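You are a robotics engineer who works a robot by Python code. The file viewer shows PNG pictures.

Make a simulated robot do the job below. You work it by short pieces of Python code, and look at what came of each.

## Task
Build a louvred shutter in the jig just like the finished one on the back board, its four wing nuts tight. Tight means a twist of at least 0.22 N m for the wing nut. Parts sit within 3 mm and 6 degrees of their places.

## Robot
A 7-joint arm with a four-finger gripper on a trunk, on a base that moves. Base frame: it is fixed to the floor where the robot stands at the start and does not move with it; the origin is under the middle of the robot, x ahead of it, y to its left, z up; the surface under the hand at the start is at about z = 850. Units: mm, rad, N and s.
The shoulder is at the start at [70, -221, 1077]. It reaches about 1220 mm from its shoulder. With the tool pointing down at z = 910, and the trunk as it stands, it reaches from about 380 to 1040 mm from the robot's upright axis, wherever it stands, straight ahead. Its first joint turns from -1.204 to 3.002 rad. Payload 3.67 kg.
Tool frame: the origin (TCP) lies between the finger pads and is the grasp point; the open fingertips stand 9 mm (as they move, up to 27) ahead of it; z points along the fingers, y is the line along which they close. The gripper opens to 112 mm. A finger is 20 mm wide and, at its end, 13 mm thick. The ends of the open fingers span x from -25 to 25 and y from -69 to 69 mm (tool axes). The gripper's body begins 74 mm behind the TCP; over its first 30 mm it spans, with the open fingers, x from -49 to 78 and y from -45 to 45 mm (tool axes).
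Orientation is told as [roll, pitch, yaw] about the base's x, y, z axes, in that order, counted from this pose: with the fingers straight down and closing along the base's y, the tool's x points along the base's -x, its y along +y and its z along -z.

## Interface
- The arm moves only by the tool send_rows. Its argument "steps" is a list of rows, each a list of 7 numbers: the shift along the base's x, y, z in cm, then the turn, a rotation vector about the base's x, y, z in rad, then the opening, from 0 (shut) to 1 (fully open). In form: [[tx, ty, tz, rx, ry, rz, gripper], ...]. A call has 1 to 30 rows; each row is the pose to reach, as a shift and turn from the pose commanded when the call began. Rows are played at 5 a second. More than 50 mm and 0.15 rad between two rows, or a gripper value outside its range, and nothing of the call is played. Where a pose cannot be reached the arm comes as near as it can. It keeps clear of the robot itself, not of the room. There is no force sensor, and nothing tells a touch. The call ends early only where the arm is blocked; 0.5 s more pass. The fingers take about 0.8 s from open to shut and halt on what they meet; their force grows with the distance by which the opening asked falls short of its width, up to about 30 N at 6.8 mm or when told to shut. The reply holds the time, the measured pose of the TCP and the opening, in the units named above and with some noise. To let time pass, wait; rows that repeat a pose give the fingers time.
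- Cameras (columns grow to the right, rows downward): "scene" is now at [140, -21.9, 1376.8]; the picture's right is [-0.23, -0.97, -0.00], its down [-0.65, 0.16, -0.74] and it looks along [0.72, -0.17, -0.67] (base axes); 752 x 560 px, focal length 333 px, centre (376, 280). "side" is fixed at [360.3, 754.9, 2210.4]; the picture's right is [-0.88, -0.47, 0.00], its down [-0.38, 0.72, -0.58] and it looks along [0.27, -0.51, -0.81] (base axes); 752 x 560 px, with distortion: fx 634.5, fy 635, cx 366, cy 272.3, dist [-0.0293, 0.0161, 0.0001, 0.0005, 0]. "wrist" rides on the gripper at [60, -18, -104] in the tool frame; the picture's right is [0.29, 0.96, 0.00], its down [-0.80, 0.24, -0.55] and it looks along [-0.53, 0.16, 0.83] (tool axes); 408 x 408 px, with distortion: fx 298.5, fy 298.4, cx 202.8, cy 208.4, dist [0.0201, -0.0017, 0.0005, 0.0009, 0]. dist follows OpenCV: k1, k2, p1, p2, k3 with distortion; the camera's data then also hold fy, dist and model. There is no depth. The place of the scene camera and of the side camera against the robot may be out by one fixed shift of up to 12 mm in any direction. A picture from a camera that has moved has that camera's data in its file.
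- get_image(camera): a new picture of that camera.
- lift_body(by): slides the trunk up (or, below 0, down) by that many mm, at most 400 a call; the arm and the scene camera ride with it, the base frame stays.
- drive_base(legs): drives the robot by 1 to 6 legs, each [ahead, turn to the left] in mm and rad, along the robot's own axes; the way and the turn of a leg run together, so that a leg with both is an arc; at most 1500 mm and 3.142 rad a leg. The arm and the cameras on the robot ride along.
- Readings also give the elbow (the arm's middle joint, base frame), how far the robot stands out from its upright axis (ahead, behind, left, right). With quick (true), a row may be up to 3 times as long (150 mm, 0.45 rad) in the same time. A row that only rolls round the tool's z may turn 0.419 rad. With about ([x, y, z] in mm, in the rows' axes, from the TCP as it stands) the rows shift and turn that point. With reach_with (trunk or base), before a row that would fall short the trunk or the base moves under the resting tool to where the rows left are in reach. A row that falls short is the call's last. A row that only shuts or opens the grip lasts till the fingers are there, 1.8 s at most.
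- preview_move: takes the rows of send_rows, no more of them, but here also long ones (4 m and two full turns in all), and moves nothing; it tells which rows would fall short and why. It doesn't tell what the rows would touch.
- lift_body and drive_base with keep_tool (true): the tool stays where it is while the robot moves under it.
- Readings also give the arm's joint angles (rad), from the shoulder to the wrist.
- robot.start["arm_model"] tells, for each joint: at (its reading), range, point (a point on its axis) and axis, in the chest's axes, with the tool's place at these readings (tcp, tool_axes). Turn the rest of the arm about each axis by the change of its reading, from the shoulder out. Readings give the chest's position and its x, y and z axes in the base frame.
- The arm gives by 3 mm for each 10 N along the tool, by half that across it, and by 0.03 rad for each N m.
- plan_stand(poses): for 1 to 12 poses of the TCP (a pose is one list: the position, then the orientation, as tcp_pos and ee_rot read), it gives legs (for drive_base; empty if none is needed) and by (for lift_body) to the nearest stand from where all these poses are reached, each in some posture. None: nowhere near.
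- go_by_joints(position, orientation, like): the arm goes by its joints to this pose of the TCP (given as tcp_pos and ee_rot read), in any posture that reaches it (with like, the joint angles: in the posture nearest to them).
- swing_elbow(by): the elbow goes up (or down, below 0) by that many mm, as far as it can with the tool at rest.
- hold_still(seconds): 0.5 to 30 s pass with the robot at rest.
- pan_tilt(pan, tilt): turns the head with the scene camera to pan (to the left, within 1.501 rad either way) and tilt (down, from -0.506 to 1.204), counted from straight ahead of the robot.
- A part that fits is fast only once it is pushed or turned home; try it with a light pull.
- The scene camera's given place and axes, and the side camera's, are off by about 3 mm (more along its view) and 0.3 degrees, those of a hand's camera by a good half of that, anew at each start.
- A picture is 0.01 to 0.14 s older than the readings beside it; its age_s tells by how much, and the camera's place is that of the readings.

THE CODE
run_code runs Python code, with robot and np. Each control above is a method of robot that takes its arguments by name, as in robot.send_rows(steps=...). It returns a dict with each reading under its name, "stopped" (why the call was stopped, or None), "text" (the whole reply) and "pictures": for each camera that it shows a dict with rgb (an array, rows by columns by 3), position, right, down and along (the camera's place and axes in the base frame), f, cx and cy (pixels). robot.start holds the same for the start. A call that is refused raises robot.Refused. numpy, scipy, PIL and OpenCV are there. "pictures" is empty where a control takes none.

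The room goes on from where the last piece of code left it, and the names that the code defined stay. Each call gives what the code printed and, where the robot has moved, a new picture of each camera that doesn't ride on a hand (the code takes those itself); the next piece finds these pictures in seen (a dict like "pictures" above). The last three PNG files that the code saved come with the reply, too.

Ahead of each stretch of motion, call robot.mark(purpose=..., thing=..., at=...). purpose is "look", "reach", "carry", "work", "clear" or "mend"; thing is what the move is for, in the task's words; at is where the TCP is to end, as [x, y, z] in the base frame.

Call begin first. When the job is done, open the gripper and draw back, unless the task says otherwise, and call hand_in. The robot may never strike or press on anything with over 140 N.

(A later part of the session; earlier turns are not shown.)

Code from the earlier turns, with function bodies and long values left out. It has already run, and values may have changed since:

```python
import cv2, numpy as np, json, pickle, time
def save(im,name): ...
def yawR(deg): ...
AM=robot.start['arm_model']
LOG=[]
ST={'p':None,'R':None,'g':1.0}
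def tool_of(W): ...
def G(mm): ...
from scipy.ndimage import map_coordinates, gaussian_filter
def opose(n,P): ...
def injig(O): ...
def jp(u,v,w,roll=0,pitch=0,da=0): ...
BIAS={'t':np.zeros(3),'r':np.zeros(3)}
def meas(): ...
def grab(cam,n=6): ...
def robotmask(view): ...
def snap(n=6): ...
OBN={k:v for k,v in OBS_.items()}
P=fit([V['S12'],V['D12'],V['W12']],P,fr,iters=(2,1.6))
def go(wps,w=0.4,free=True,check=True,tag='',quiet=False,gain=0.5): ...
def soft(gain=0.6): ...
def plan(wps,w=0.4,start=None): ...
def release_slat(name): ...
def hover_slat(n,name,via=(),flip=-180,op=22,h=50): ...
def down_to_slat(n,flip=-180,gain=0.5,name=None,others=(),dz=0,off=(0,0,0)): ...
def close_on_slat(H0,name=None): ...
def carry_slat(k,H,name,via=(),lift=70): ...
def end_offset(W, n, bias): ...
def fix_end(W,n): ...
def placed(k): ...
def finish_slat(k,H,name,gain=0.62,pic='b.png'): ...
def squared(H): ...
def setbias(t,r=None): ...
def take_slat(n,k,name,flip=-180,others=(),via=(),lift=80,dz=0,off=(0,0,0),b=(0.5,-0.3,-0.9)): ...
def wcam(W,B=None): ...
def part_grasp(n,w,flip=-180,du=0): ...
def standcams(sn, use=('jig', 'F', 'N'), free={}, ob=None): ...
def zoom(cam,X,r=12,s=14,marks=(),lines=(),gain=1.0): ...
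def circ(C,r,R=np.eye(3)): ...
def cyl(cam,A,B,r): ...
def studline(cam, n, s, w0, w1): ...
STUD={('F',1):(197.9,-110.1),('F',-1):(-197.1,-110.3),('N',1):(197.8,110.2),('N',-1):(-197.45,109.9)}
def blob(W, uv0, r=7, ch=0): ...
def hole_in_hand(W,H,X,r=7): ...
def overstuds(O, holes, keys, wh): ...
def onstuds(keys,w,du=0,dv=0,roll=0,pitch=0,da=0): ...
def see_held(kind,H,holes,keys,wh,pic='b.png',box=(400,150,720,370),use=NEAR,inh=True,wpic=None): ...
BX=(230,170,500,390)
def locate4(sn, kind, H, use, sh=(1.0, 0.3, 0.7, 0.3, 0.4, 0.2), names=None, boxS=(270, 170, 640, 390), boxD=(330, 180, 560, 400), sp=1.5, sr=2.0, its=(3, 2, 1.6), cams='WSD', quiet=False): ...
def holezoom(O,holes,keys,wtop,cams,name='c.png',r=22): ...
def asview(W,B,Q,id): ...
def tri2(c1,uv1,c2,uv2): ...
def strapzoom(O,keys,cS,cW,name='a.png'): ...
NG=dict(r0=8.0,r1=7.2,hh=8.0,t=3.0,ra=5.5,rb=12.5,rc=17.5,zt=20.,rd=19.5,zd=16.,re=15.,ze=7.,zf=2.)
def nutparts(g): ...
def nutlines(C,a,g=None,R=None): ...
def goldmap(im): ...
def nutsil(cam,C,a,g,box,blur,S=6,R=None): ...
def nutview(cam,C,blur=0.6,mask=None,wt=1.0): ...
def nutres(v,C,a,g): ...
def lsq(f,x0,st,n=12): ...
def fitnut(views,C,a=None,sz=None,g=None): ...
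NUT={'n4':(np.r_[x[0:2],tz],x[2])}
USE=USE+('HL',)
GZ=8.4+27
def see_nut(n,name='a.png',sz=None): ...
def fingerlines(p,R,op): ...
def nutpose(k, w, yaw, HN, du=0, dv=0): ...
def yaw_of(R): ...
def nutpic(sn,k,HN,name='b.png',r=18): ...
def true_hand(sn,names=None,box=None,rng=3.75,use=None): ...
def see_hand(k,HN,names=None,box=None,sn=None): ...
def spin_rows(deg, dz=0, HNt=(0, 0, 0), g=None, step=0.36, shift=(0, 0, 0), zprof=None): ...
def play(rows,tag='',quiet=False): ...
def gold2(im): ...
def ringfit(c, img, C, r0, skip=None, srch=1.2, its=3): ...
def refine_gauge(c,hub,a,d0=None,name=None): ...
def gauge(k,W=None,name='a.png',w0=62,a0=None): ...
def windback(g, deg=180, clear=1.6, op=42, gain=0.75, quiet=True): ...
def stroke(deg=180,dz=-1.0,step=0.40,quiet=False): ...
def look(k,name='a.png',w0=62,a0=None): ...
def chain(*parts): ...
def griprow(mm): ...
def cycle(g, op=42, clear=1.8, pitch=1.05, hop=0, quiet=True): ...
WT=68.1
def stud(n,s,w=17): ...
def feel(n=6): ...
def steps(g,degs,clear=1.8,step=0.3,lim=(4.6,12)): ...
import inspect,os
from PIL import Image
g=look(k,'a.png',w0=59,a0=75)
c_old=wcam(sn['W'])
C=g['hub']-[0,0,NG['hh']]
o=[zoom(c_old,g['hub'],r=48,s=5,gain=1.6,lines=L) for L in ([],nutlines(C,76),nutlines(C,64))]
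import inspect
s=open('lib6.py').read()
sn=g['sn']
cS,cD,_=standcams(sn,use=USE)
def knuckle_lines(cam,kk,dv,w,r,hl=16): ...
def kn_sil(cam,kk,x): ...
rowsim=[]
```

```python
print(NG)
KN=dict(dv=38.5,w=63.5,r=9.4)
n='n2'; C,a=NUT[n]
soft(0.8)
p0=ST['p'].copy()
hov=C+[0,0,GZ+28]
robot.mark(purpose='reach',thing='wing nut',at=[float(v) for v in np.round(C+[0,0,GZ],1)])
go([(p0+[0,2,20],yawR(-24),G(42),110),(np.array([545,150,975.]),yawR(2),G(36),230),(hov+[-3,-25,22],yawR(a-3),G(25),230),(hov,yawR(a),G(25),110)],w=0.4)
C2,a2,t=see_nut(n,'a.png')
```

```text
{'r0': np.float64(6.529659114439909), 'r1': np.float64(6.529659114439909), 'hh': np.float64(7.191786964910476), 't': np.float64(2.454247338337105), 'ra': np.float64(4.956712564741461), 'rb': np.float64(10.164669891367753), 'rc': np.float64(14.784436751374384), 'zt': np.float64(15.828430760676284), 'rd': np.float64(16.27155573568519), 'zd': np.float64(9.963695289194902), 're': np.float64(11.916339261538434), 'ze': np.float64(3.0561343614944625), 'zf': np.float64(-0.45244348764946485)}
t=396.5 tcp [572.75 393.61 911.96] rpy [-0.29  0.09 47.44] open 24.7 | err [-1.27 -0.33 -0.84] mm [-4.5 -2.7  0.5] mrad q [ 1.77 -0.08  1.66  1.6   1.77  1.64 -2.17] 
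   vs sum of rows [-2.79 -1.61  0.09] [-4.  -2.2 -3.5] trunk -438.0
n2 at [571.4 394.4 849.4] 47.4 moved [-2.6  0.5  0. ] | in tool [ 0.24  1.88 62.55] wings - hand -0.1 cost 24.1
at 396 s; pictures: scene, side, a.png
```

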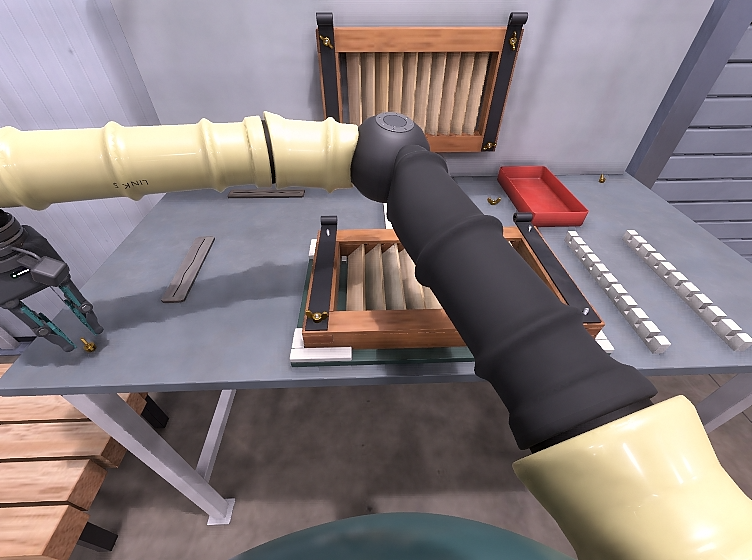

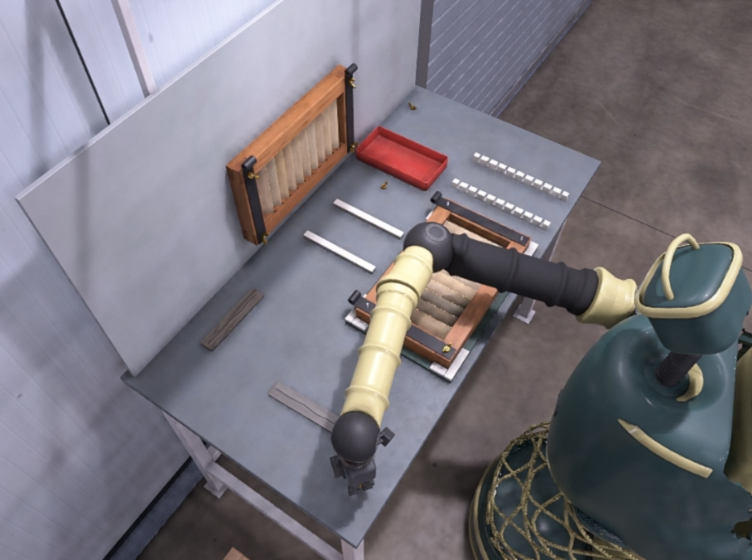

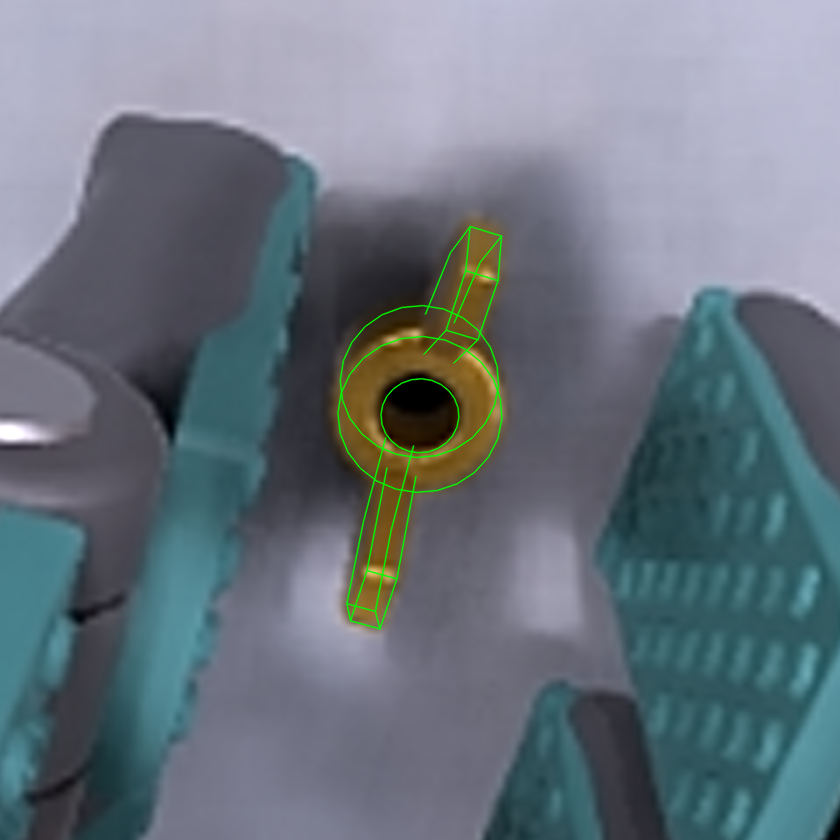

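```python
NUT[n]=(C2,a2); soft(0.8)
go([(C2+[0,0,GZ+8],yawR(a2),G(25),70),(C2+[0,0,GZ],yawR(a2),G(25),35)],w=0.3)
C3,a3,t=see_nut(n,'a.png',sz=2)
W=grab('wrist',8); c=wcam(W)
im=c['rgb'].astype(float); Gc=gaussian_filter(im[...,0]+im[...,1]-1.6*im[...,2],0.4)
Hc,r=ringfit(c,Gc,C3+[0,0,NG['hh']],6.6,skip=a3); p,R,_=meas(); print('ring',np.round(Hc,2),r,np.round(R.T@(Hc-p),2))
```

```text
t=397.6 tcp [573.91 392.74 884.  ] rpy [-0.22  0.07 47.3 ] open 24.7 | err [ 2.54 -1.68 -0.81] mm [-3.6 -2.  -1.5] mrad q [ 1.75 -0.08  1.63  1.61  1.74  1.61 -2.16] 
   vs sum of rows [ 0.01 -3.23 -0.56] [-6.7 -3.6 -5.1] trunk -438.0
n2 at [573.2 391.6 852.2] 47.5 moved [ 1.9 -2.9  2.8] | in tool [ 1.27 -0.18 31.79] wings - hand 0.2 cost 26.8
ring [573.27 391.17 859.4 ] 6.550848515590528 [ 1.55 -0.5  24.6 ]
at 398 s; pictures: scene, side, a.png
```

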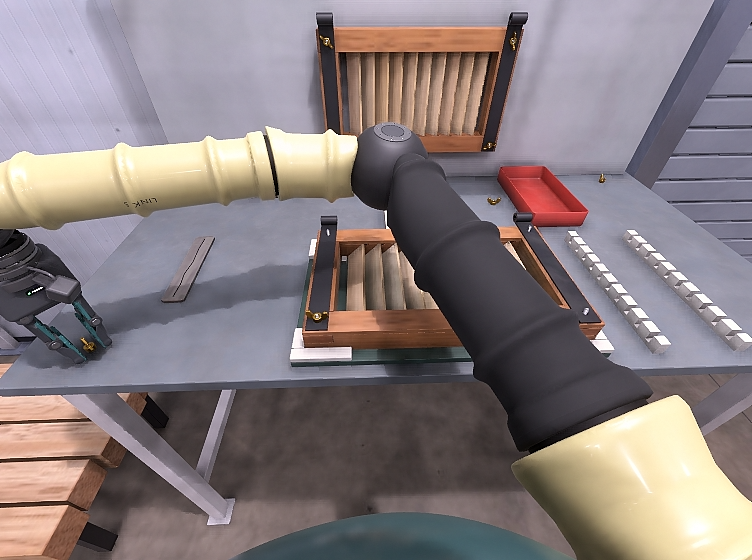

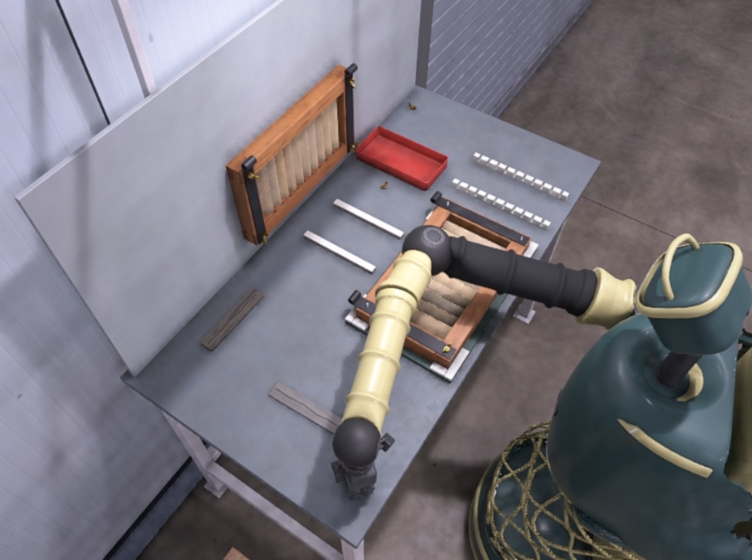

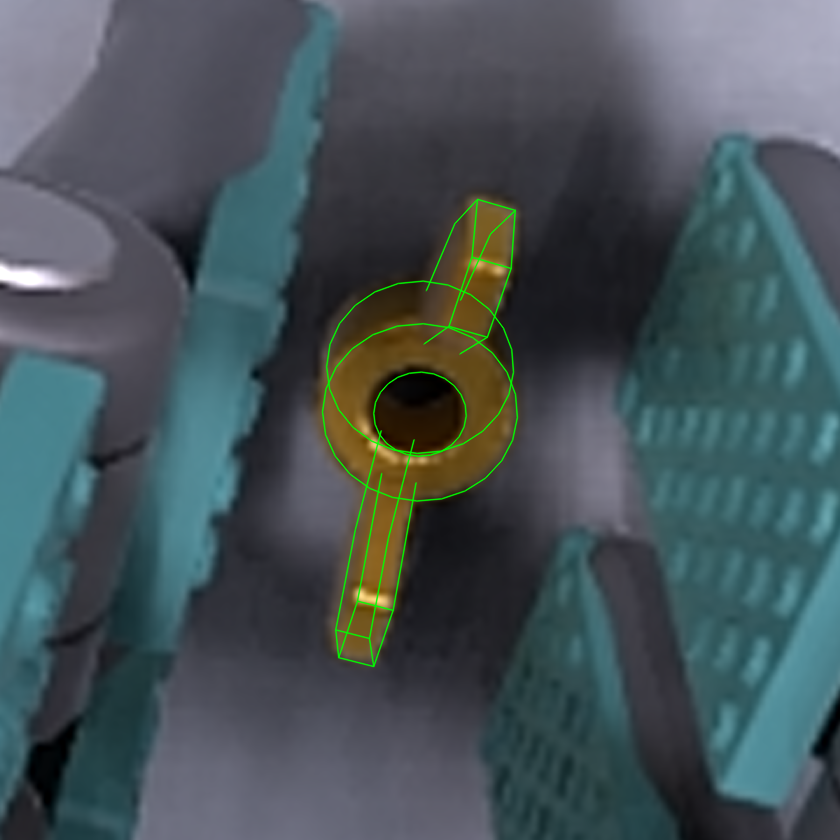

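```python
fs=sorted([int(f.split('_')[0]) for f in os.listdir('pics') if f.endswith('wrist.json')])
print(fs[-40:])
def loadW(ids):
    ps=[]
    for i in ids:
        j=json.load(open('pics/%d_wrist.json'%i)); j['rgb']=np.array(Image.open('pics/%d_wrist.png'%i).convert('RGB')).astype(np.float32); ps.append(j)
    p=dict(ps[-1]); p['rgb']=np.mean([q['rgb'] for q in ps],0)
    for k_ in ('position','right','down','along'): p[k_]=np.mean([q[k_] for q in ps],0)
    return p
print(json.load(open('pics/%d_wrist.json'%fs[-1])))
zs={i:json.load(open('pics/%d_wrist.json'%i))['position'] for i in fs[-900:]}
groups=[]
for i in fs[-900:]:
    if groups and np.linalg.norm(np.array(zs[i])-zs[groups[-1][-1]])<0.7: groups[-1].append(i)
    else: groups.append([i])
for gp in groups:
    if zs[gp[0]][1]>200: print(gp[0],len(gp),np.round(zs[gp[0]],1))
```

```text
[2860, 2861, 2862, 2863, 2864, 2865, 2872, 2873, 2874, 2875, 2878, 2879, 2880, 2881, 2882, 2883, 2884, 2885, 2886, 2887, 2889, 2892, 2893, 2894, 2895, 2896, 2897, 2898, 2899, 2900, 2901, 2902, 2903, 2904, 2905, 2906, 2907, 2908, 2909, 2910]
{'position': [546.3, 337.5, 986.6], 'right': [-0.8988, 0.4382, -0.0022], 'down': [0.3639, 0.7493, 0.5532], 'along': [0.244, 0.4964, -0.8331], 'f': 298.5, 'cx': 202.8, 'cy': 208.4, 'fy': 298.4, 'dist': [0.0201, -0.0017, 0.0005, 0.0009, 0], 'model': 'radial', 'age_s': 0.035}
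1704 10 [ 939.2  225.7 1048. ]
1723 8 [ 939.6  222.1 1006.2]
1732 10 [ 939.6  222.7 1007.2]
2295 28 [ 551.3  295.8 1016.6]
2332 28 [549.  296.7 988.5]
2368 10 [548.4 296.8 987. ]
2878 11 [ 545.2  338.4 1014.6]
2892 19 [546.3 337.5 986.6]
at 398 s; pictures: none, as the robot has not moved
```

```python
ims=[]
for gp in groups:
    if gp[0] in (2295,2332,2368,2878,2892):
        W=loadW(gp[-8:]); 
        B0=dict(t=np.zeros(3),r=np.zeros(3)); c=wcam(W,B0); m=robotmask(dict(p=W,k='W')); p,R=tool_of(W)
        C,a=(NUT['n1'] if gp[0]<2800 else NUT['n2']); C=np.r_[C[:2],P['tz']]
        C2_,a2_,cost=fitnut([nutview(c,C,0.6,m)],C,a)
        Cf,af,cost2=fitnut([nutview(c,C2_,0.6,m)],C2_,a2_,sz=10)
        Cf,af,cost2=fitnut([nutview(c,Cf,0.6,m)],Cf,af,sz=10)
        print(gp[0],'tcp',np.round(p,1),'fixed z',np.round(R.T@(C2_-p),2),round(cost,1),'free',np.round(R.T@(Cf-p),2),round(cost2,1),'z',round(Cf[2],1))
        if gp[0] in (2332,2892,2368): ims.append(zoom(c,p+R@[0,0,27],r=60,s=4,gain=1.3))
save(np.hstack(ims),'a.png')
```

```text
2295 tcp [609.6 316.7 913.9] fixed z [-0.23  0.47 64.51] 2.1 free [ 0.88  0.1  61.74] 1.3 z 852.2
2332 tcp [607.2 317.6 885.7] fixed z [-1.07 -0.17 36.33] 1.5 free [-0.97 -0.2  36.12] 1.5 z 849.6
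2368 tcp [607.4 317.5 884.7] fixed z [-1.84  4.77 35.31] 0.3 free [-2.15  5.01 35.31] 0.4 z 849.4
2878 tcp [572.5 394.  911.9] fixed z [ 0.41  1.91 62.53] 1.7 free [ 1.09  1.66 60.89] 1.5 z 851.0
2892 tcp [573.6 393.2 884. ] fixed z [-0.42  0.22 34.56] 1.5 free [ 0.32 -0.   33.17] 1.6 z 850.8
at 398 s; pictures: a.png
```

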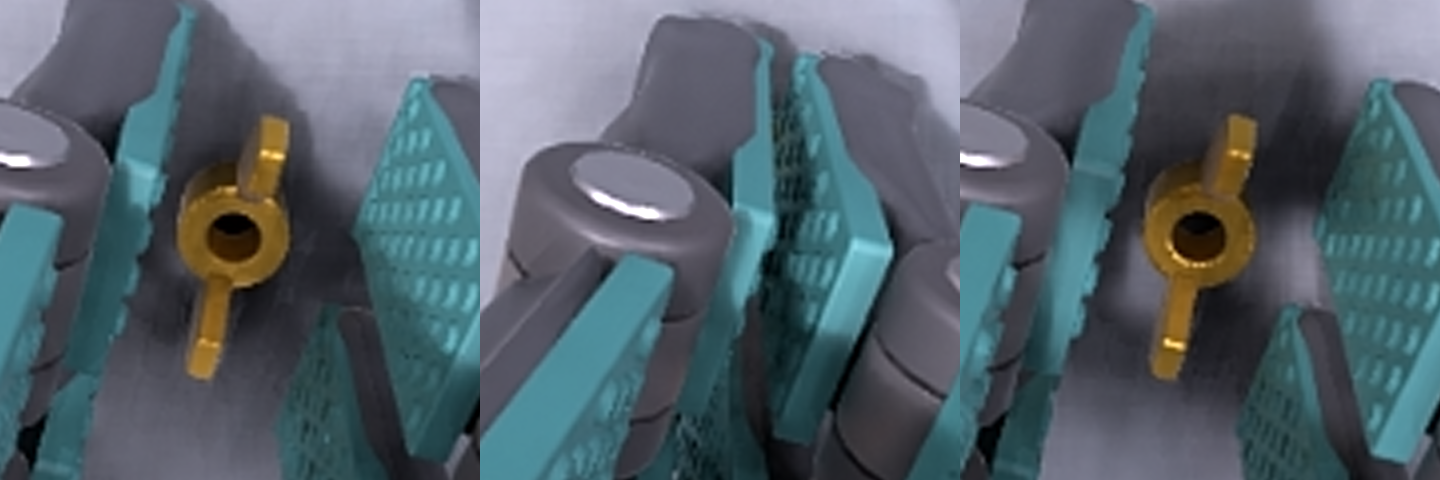

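```python
W=grab('wrist',8); fs=sorted([int(f.split('_')[0]) for f in os.listdir('pics') if f.endswith('wrist.json')]); W2=loadW(fs[-8:])
print(np.abs(W['rgb']-W2['rgb']).mean(), W['rgb'].mean(), W2['rgb'].mean(), W['rgb'].dtype)
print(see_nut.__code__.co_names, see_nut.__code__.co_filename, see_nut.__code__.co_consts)
for Wx in (W,W2):
    c=wcam(Wx); m=robotmask(dict(p=Wx,k='W')); p,R,_=meas(); C=np.r_[NUT['n2'][0][:2],P['tz']]
    C2_,a2_,cost=fitnut([nutview(c,C,0.6,m)],C,47.4); v=nutview(c,C2_,0.6,m); print(np.round(R.T@(C2_-p),2),cost,v['w'].mean())
    v=nutview(c,C2_,0.6,None); Cf,af,cost2=fitnut([v],C2_,a2_,sz=10); print('nomask',np.round(R.T@(Cf-p),2),cost2)
save(np.hstack([cv2.resize(v['gm']*255,(400,400)),cv2.resize(nutview(c,C2_,0.6,m)['w']*255,(400,400))]),'a.png')
```

```text
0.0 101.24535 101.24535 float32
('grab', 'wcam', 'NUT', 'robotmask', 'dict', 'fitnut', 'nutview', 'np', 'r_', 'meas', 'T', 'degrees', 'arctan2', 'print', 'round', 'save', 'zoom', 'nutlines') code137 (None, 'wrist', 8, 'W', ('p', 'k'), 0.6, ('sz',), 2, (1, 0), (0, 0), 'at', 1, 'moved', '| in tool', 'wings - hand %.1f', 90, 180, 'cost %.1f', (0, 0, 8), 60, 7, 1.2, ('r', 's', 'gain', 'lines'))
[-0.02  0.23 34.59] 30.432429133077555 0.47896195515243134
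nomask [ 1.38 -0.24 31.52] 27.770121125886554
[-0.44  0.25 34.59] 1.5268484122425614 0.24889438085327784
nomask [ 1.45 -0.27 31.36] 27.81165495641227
at 398 s; pictures: a.png
```

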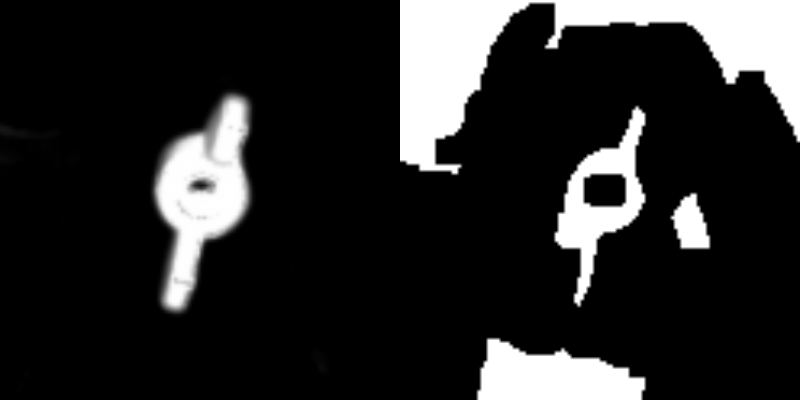

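```python
for gp in groups:
    if gp[0] in (2295,2332,2878,2892):
        W=loadW(gp[-8:]); c=wcam(W,dict(t=np.zeros(3),r=np.zeros(3))); p,R=tool_of(W)
        C,a=(NUT['n1'] if gp[0]<2800 else NUT['n2']); C=np.r_[C[:2],P['tz']]
        C2_,a2_,cost=fitnut([nutview(c,C,0.6,None)],C,a)
        Cf,af,cost2=fitnut([nutview(c,C2_,0.6,None)],C2_,a2_,sz=10)
        Cf,af,cost2=fitnut([nutview(c,Cf,0.6,None)],Cf,af,sz=10)
        print(gp[0],'tcp',np.round(p,1),'fixed z',np.round(R.T@(C2_-p),2),round(cost,1),'free',np.round(R.T@(Cf-p),2),round(cost2,1),'z',round(Cf[2],1))
```

```text
2295 tcp [609.6 316.7 913.9] fixed z [-0.4   0.56 64.51] 17.6 free [ 0.43  0.29 62.28] 16.5 z 851.6
2332 tcp [607.2 317.6 885.7] fixed z [-1.26 -0.17 36.33] 34.7 free [ 0.59 -0.74 32.34] 27.2 z 853.4
2878 tcp [572.5 394.  911.9] fixed z [ 0.27  1.86 62.53] 24.6 free [ 1.24  1.52 59.92] 23.2 z 852.0
2892 tcp [573.6 393.2 884. ] fixed z [-0.01  0.19 34.56] 33.7 free [ 1.41 -0.27 31.45] 28.6 z 852.5
at 398 s; pictures: none, as the robot has not moved
```

```python
r=play(np.array([[0,0,0.12,0,0,0,G(25)],[0,0,0.12,0,0,0,0.0]]))
p,R,_=meas(); print(p, r['opening'])
```

```text
t=398.5 tcp [572.19 394.65 885.94] rpy [-0.3   0.1  47.39] open 3.2 | err [ 0.82  0.23 -0.07] mm [-4.9 -2.6  0.1] mrad q [ 1.75 -0.08  1.63  1.61  1.75  1.61 -2.16] 
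[572.19 394.65 885.94] 3.2
at 399 s; pictures: scene, side
```

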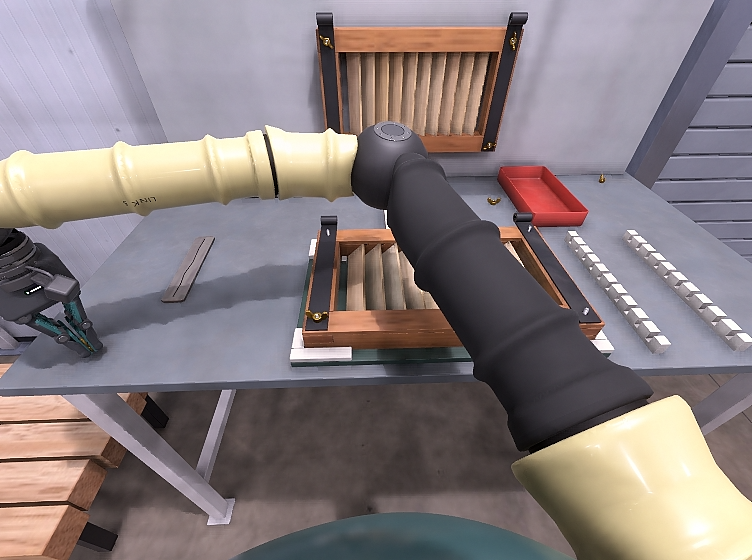

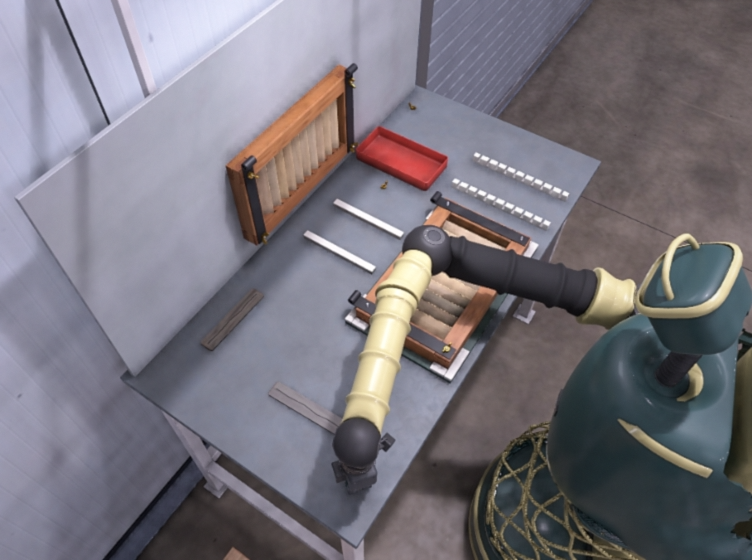

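```python
k=('F',1); HN=(np.diag([1.,-1,-1]),np.array([0.0,0,37.3])); Y0=84.2
pt,Rt=nutpose(k,WT+4,Y0,HN)
robot.mark(purpose='carry',thing='wing nut',at=[float(v) for v in np.round(nutpose(k,WT-2.2,Y0,HN)[0],1)])
soft(0.6); p0=ST['p'].copy()
go([(p0+[0,0,25],None,0,90),(np.array([620,300,965.]),yawR(58),0,230),(pt+[-6,22,14],yawR(Y0-1.5),0,230),(pt+[0,0,6],Rt,0,80),(pt,Rt,0,35)],w=0.4)
print(BX)
sn,o=see_hand(k,HN,names=('a.png',None,None))
nutpic(sn,k,HN,'b.png')
```

```text
NOT MOVED: would fall short: row 11, 12, 13, 14, 15 (row 11: joint 6, 7 at its end (1 is at the shoulder); short by 23.0 mm and 0.035 rad; another posture of the arm reaches the last pose; with reach_with the robot looks for a place from which the rows are in reach)
Traceback (most recent call last):
  File "code172", line 5, in <module>
    go([(p0+[0,0,25],None,0,90),(np.array([620,300,965.]),yawR(58),0,230),(pt+[-6,22,14],yawR(Y0-1.5),0,230),(pt+[0,0,6],Rt,0,80),(pt,Rt,0,35)],w=0.4)
    ~~^^^^^^^^^^^^^^^^^^^^^^^^^^^^^^^^^^^^^^^^^^^^^^^^^^^^^^^^^^^^^^^^^^^^^^^^^^^^^^^^^^^^^^^^^^^^^^^^^^^^^^^^^^^^^^^^^^^^^^^^^^^^^^^^^^^^^^^^^^^^^^^^
RuntimeError: preview
at 399 s; pictures: scene, side
```

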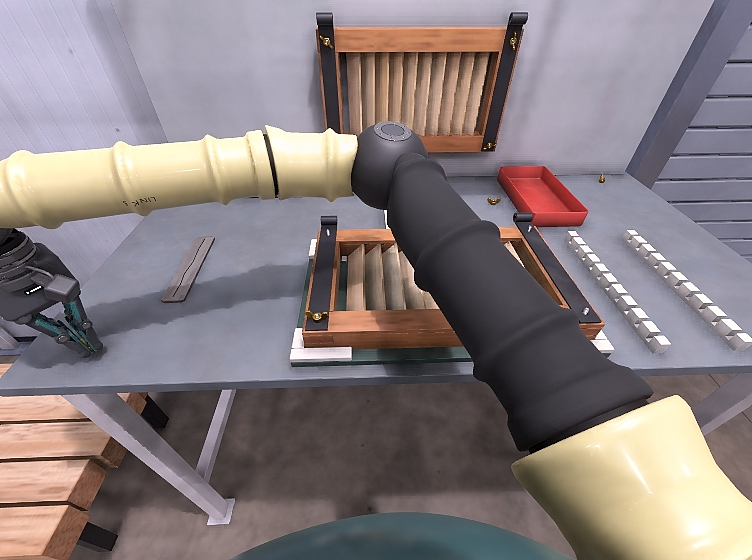

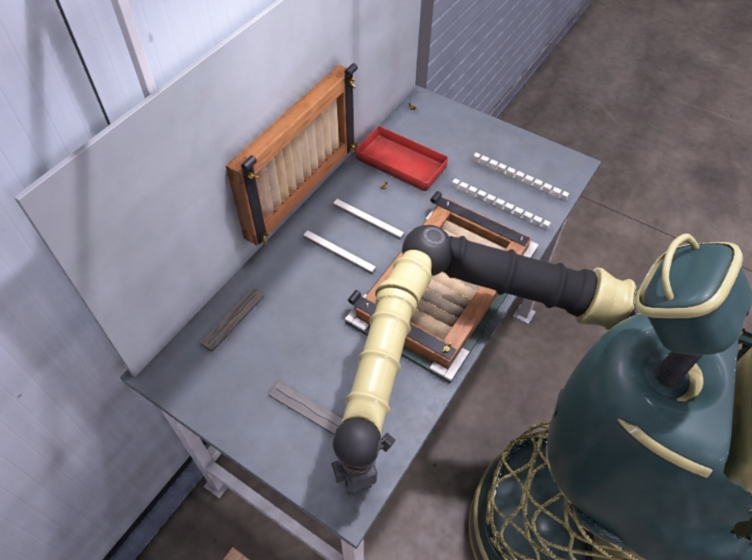

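```python
print(AM['range'])
def prev(wps,w=0.4):
    rows,end=plan(wps,w); idx=np.unique(np.round(np.linspace(0,len(rows)-1,min(30,len(rows)))).astype(int))
    r=robot.preview_move(steps=rows[idx].tolist()); return r
for Y in (40,50,60,70):
    pt,Rt=nutpose(k,WT+4,Y,HN)
    r=prev([(p0+[0,0,25],None,0,90),(np.array([620,300,965.]),yawR(47+(Y-47)*0.3),0,230),(pt+[-6,22,14],yawR(Y),0,230),(pt,Rt,0,35)])
    print(Y,r['text'][:300],[k_ for k_ in r.keys()])
for t,r in LOG:
    pp=np.array(r['tcp_pos'])
    if np.linalg.norm(pp[:2]-[700,20])<110: print(t,round(r['time_s']),np.round(pp),round(np.degrees(r['ee_rot'][2])),np.round(r['joint angles'],2))
```

```text
[[-1.15192, 2.96706], [-0.40143, 2.56563], [-2.56563, 2.56563], [0.03491, 2.51327], [-2.86234, 2.86234], [-2.00713, 2.00713], [-3.00197, 3.00197]]
40 every row is in reach ['stopped', 'text', 'every row is in reach', 'pictures']
50 every row is in reach ['stopped', 'text', 'every row is in reach', 'pictures']
60 every row is in reach ['stopped', 'text', 'every row is in reach', 'pictures']
70 every row is in reach ['stopped', 'text', 'every row is in reach', 'pictures']
 57 [633. -63. 915.] 174 [2.38 1.1  0.88 2.3  2.23 0.66 1.05]
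 58 [633. -45. 900.] 174 [2.36 1.06 0.87 2.31 2.21 0.61 1.07]
 258 [623.  29. 960.] 174 [1.95 0.64 1.56 2.1  1.94 1.6  1.67]
 259 [622.  30. 948.] 174 [1.93 0.64 1.56 2.11 1.92 1.6  1.68]
 261 [619.  29. 919.] 174 [1.91 0.64 1.52 2.14 1.87 1.57 1.69]
 262 [623.  28. 929.] 174 [1.91 0.65 1.54 2.11 1.94 1.58 1.66]
 264 [622.  30. 922.] 174 [1.88 0.65 1.55 2.11 1.93 1.57 1.66]
 265 [622.  29. 910.] 174 [1.87 0.65 1.54 2.11 1.92 1.56 1.66]
grip 265 [623.  29. 908.] 174 [1.87 0.65 1.54 2.11 1.92 1.55 1.66]
 266 [624.  31. 958.] 174 [1.92 0.65 1.57 2.07 2.   1.6  1.64]
 316 [663.  24. 944.] -6 [ 1.8   0.65  1.68  2.04  1.85  1.69 -1.52]
 317 [664.  25. 935.] -6 [ 1.79  0.65  1.66  2.04  1.83  1.68 -1.52]
 318 [664.  25. 935.] -6 [ 1.79  0.65  1.67  2.05  1.83  1.67 -1.52]
grip 319 [666.  24. 934.] -6 [ 1.79  0.65  1.66  2.04  1.83  1.67 -1.52]
at 399 s; pictures: scene, side
```

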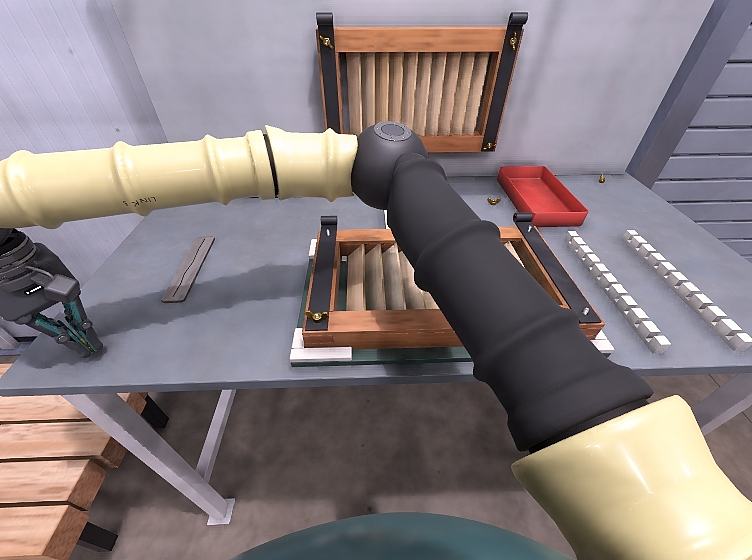

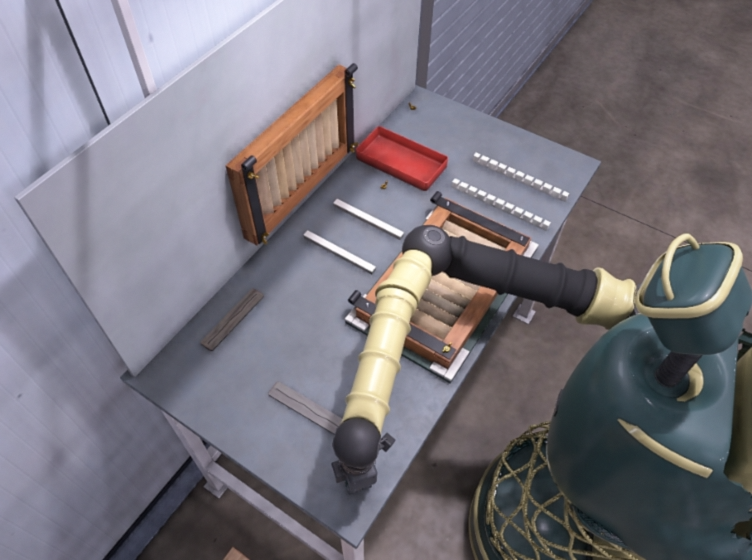

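```python
Y0=55.0
pt,Rt=nutpose(k,WT+4,Y0,HN)
robot.mark(purpose='carry',thing='wing nut',at=[float(v) for v in np.round(nutpose(k,WT-2.2,Y0,HN)[0],1)])
go([(p0+[0,0,25],None,0,90),(np.array([620,300,965.]),yawR(50),0,230),(pt+[-6,22,14],yawR(Y0),0,230),(pt+[0,0,6],Rt,0,80),(pt,Rt,0,35)],w=0.4)
print(BX)
sn,o=see_hand(k,HN,names=('a.png',None,None))
nutpic(sn,k,HN,'b.png')
```

```text
t=401.8 tcp [753.14  16.9  958.31] rpy [ 0.11 -0.12 54.92] open 3.2 | err [ 1.59  0.08 -0.49] mm [ 2.8  0.3 -1.3] mrad q [ 1.8   0.62  1.66  1.83  1.81  1.73 -2.76] 
   vs sum of rows [-0.45 -1.33 -0.28] [-2.6 -4.  -4.9] trunk -438.0
(230, 170, 500, 390)
bias [ 0.74 -1.21  1.33] sd [0.25 0.23 0.22] | nut - stud u,v [-0.31 -1.95] underside w 72.91 lean [0.25 0.23] yaw 54.7 open 3.2
at 402 s; pictures: scene, side, a.png, b.png
```

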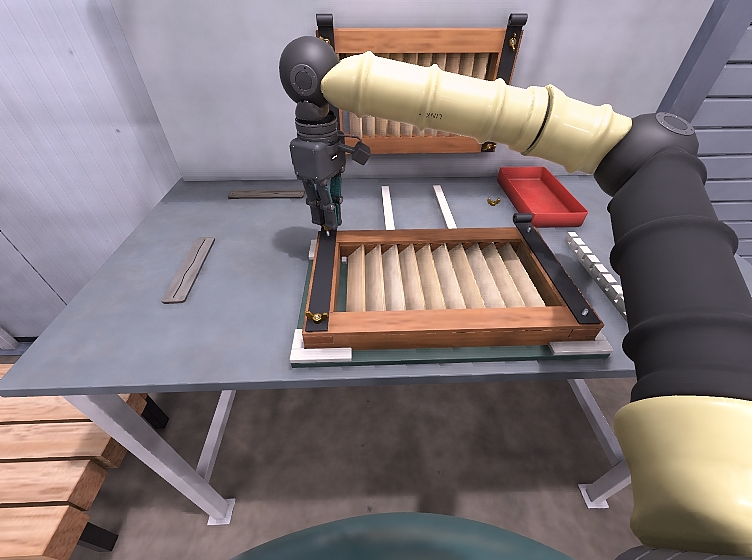

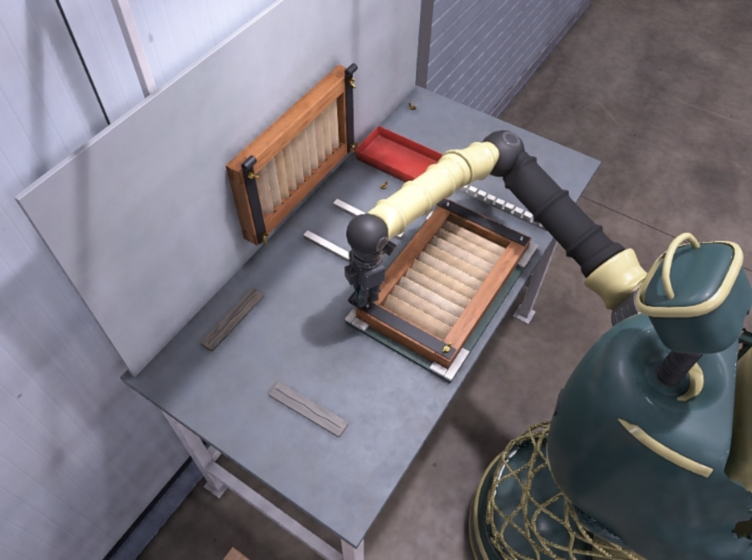

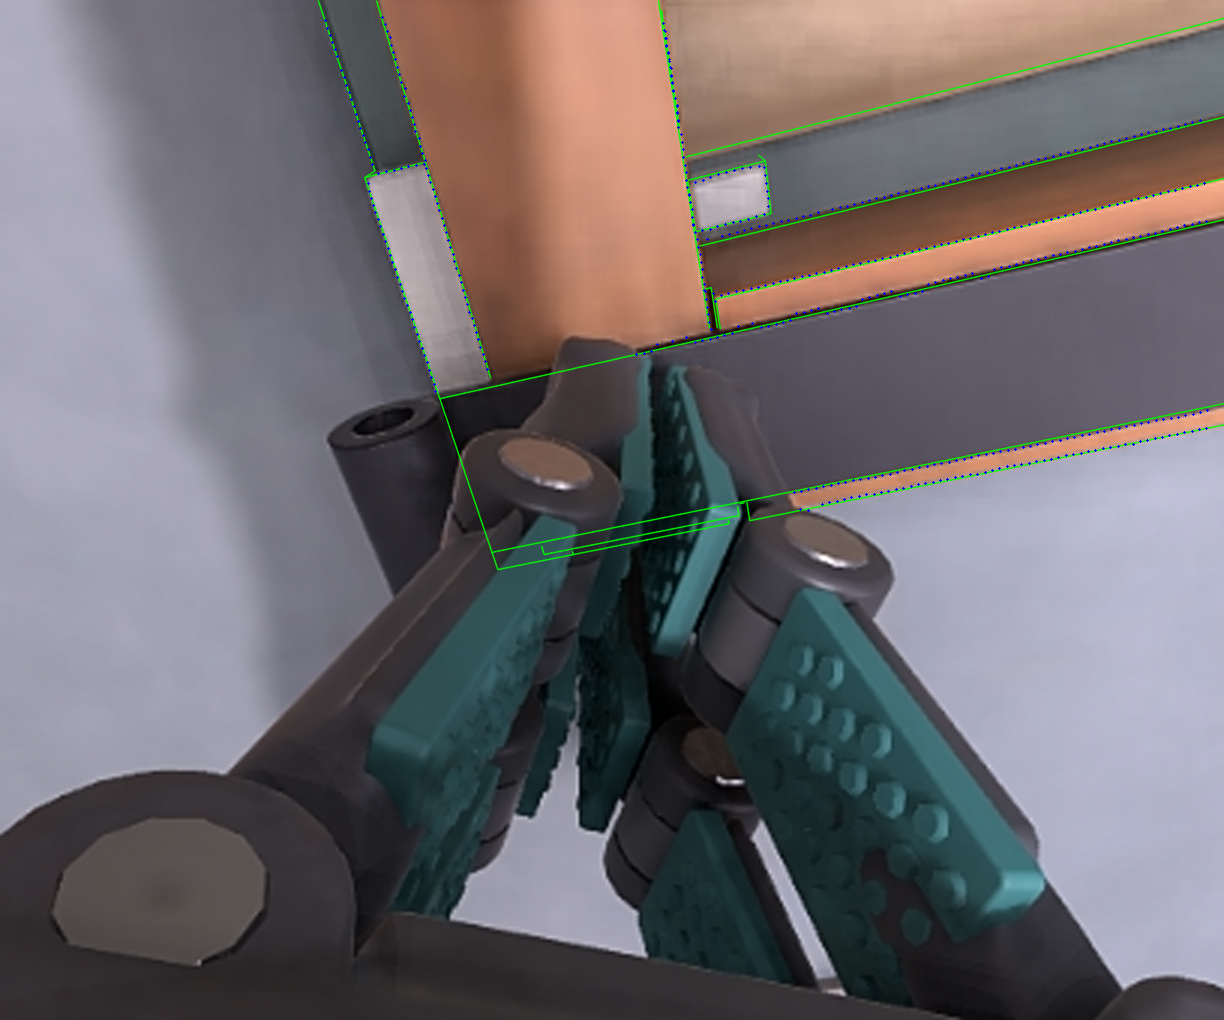

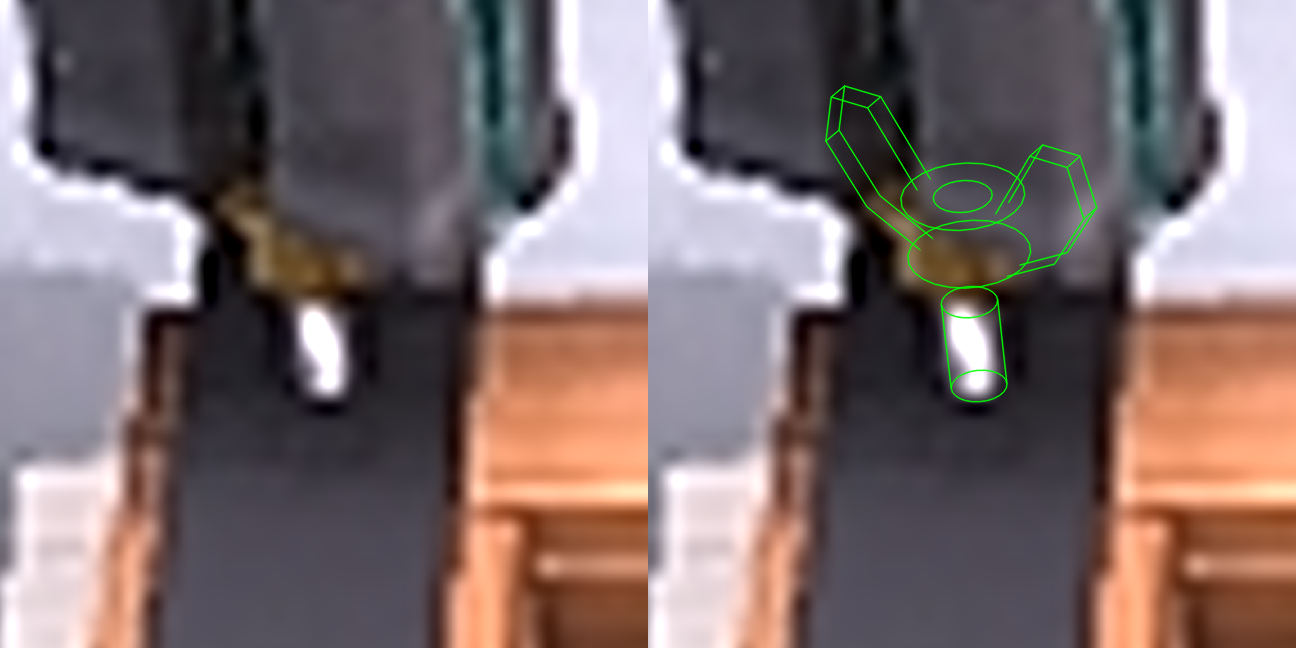

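```python
soft(0.8)
pt,Rt=nutpose(k,WT+1.8,Y0,HN)
go([(pt,Rt,0,15)],w=0.2,free=False)
sn,o=see_hand(k,HN)
nutpic(sn,k,HN,'b.png')
```

```text
t=402.6 tcp [752.2   15.75 957.45] rpy [ 0.1   0.28 55.28] open 3.2 | err [ 0.65 -1.07  0.84] mm [-2.9  4.3  5. ] mrad q [ 1.79  0.61  1.66  1.83  1.81  1.74 -2.76] 
   vs sum of rows [-0.21 -2.26  0.4 ] [-6.5 -0.5  1.2] trunk -438.0
bias [0.47 0.41 0.51] sd [0.25 0.23 0.22] | nut - stud u,v [ 0.44 -0.19] underside w 69.93 lean [-0.2   0.21] yaw 55.2 open 3.2
at 403 s; pictures: scene, side, b.png
```

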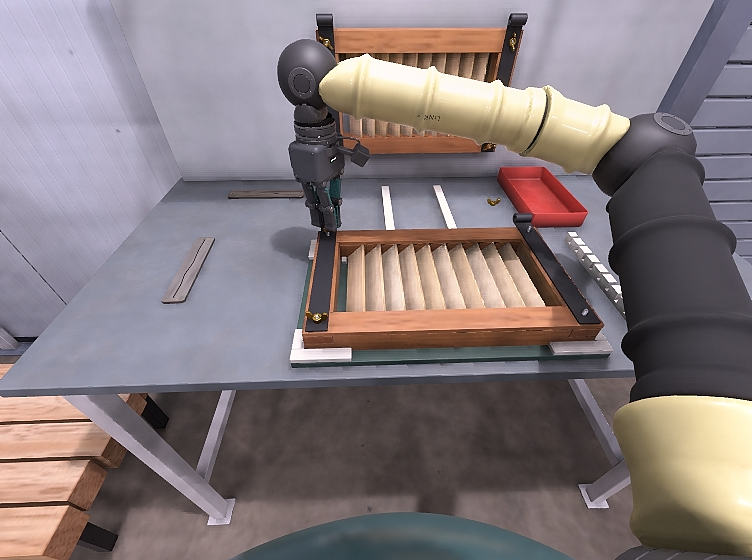

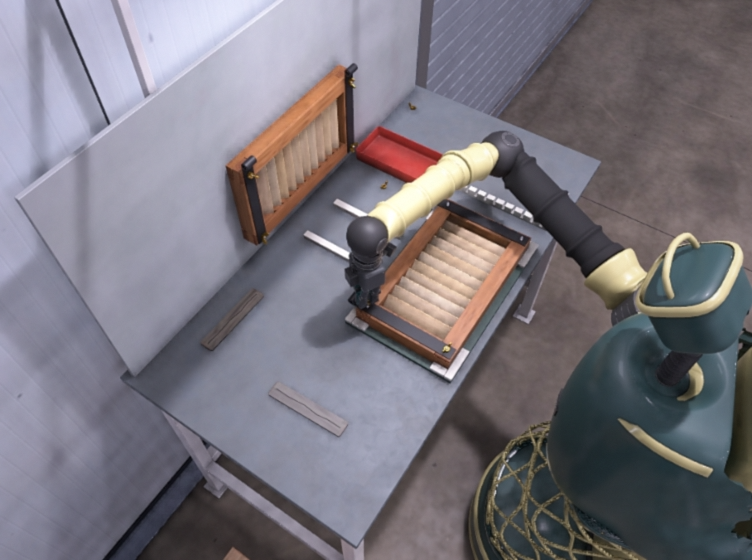

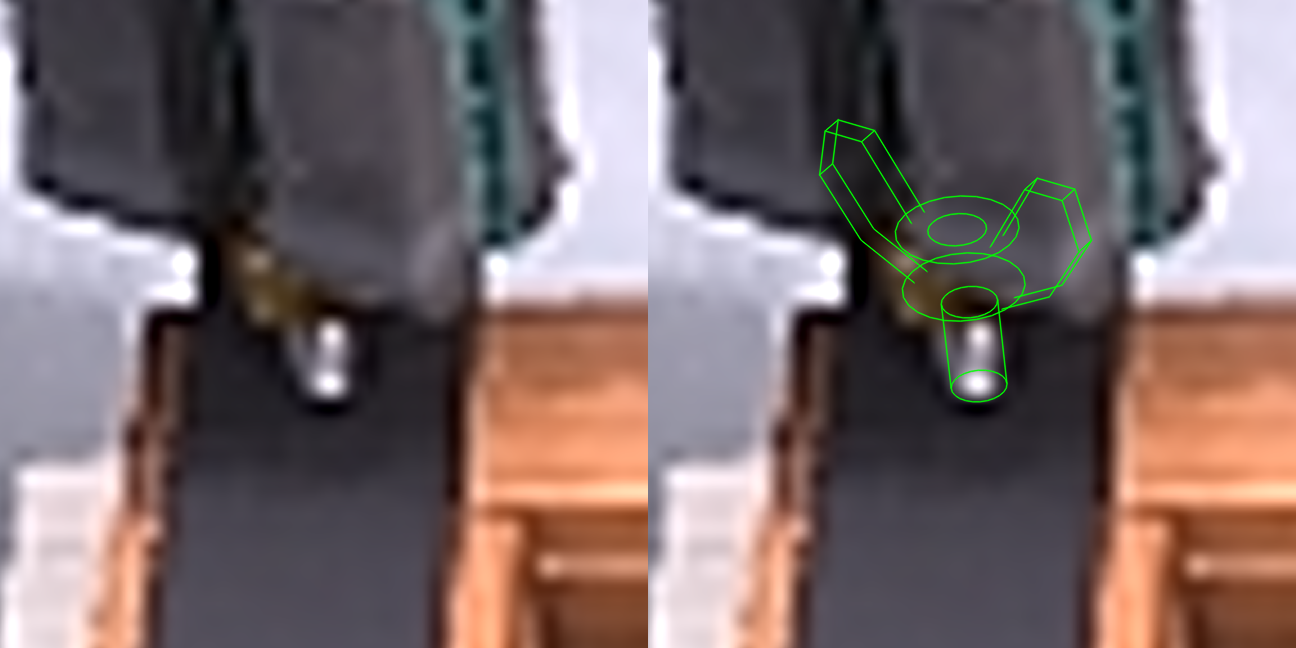

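```python
Rj=opose('jig',P)[0]
d=Rj@np.array([-0.45,0.15,-4.4])
play(np.array([np.r_[d*f/10,0,0,0,0] for f in (0.4,0.8,1.0)]))
sn,o=see_hand(k,HN)
nutpic(sn,k,HN,'b.png')
```

```text
t=403.5 tcp [751.81  16.99 950.54] rpy [ 0.08  0.17 55.17] open 3.2 | err [ 0.46  0.6  -1.67] mm [-1.6  2.8  2.9] mrad q [ 1.79  0.62  1.66  1.84  1.8   1.73 -2.76] 
bias [0.5  0.16 1.38] sd [0.24 0.22 0.22] | nut - stud u,v [-0.12 -0.18] underside w 64.70 lean [-0.11  0.17] yaw 55.2 open 3.2
at 404 s; pictures: scene, side, b.png
```

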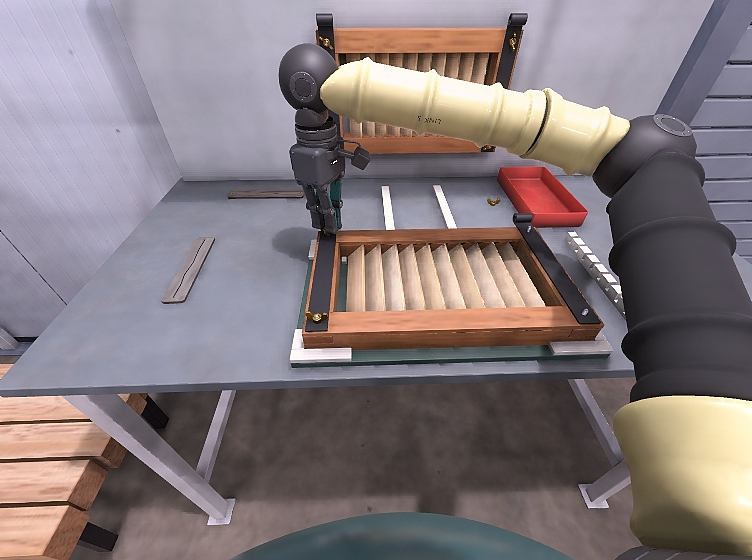

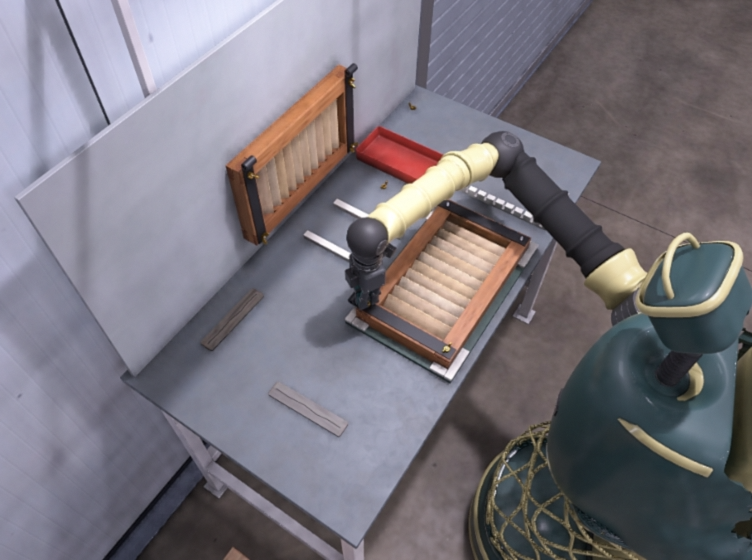

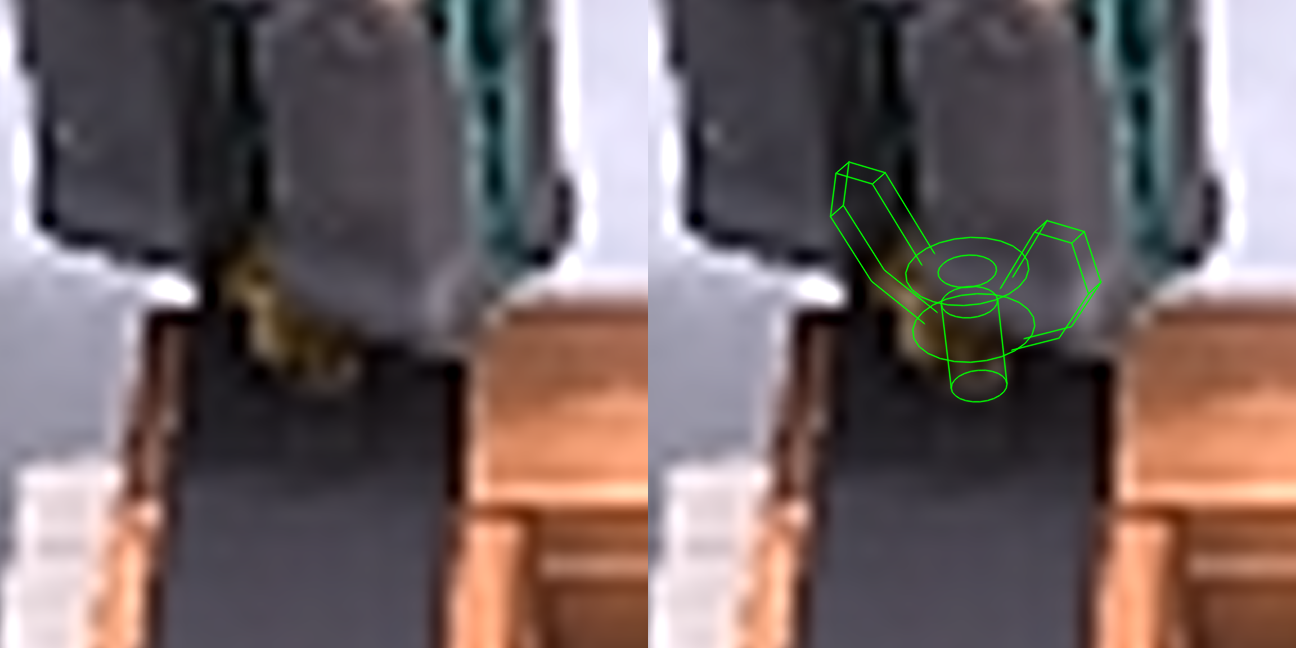

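```python
src='''
def hopback(deg=180,hop=8.0,op=42,land=(0,0,0)):
    # open hand: rise, roll back over the knuckle, come down again
    A=np.radians(deg); ax=-ST['R'][:,2]; n=int(np.ceil((A-0.44)/0.41)); an=np.r_[0.04,np.linspace(0.22,A-0.22,n+1),A-0.04,A]
    zs=np.r_[0.8,np.ones(n+1),0.8,0]*hop; fr=an/A
    return np.array([np.r_[(np.array([0,0,z])+np.array(land)*f)/10,ax*a,G(op)] for a,z,f in zip(an,zs,fr)])
def hopfor(g,margin=4.0,clear=1.8):
    return float(max(0,KN['w']+KN['r']+margin-(g['hub'][2]-P['tz']+clear-0.5)))
def cyc(g,far,op=42,clear=1.8,pitch=1.05,off=(0,0,0),quiet=True):
    p,R,_=meas(); e=(g['hub']+[0,0,27+clear]+np.array(off)-p); sh=np.clip(e*0.6,-1.2,1.2)
    back=hopback(180,hopfor(g,clear=clear),op) if far else spin_rows(180,g=G(op),step=0.41)
    return play(chain(griprow(0),spin_rows(-180,dz=-pitch/2,g=0.0,step=0.41,shift=sh),griprow(op),back),quiet=quiet)
'''
open('lib37.py','w').write(src); exec(src)
robot.mark(purpose='work',thing='wing nut',at=[float(v) for v in np.round(stud(*k,56.3)+[0,0,27],1)])
Ya=yaw_of(ST['R']); print(Ya)
rows=chain(spin_rows(-(Ya+185.8),dz=-1.1,HNt=HN[1],step=0.32,shift=(0,0,-0.6)),griprow(42),hopback(180,5.0,42))
print(len(rows), robot.preview_move(steps=rows.tolist())['text'])
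play(rows)
g=look(k,'a.png',w0=63)
```

```text
55.0
27 every row is in reach
t=409.5 tcp [751.59  17.35 950.83] rpy [ 0.16 -0.12 -5.71] open 41.9 | err [0.24 0.96 0.32] mm [ 2.6 -2.3  1.5] mrad q [ 1.84  0.62  1.59  1.84  1.82  1.68 -1.71] 
tip -2.78 mm over the hub top (side -0.1 px, r 6.9 2.0) | wings 177.4, hand 174.5 | hub top in tool [-0.6  0.  29.7] cost 63
at 410 s; pictures: scene, side, a.png
```

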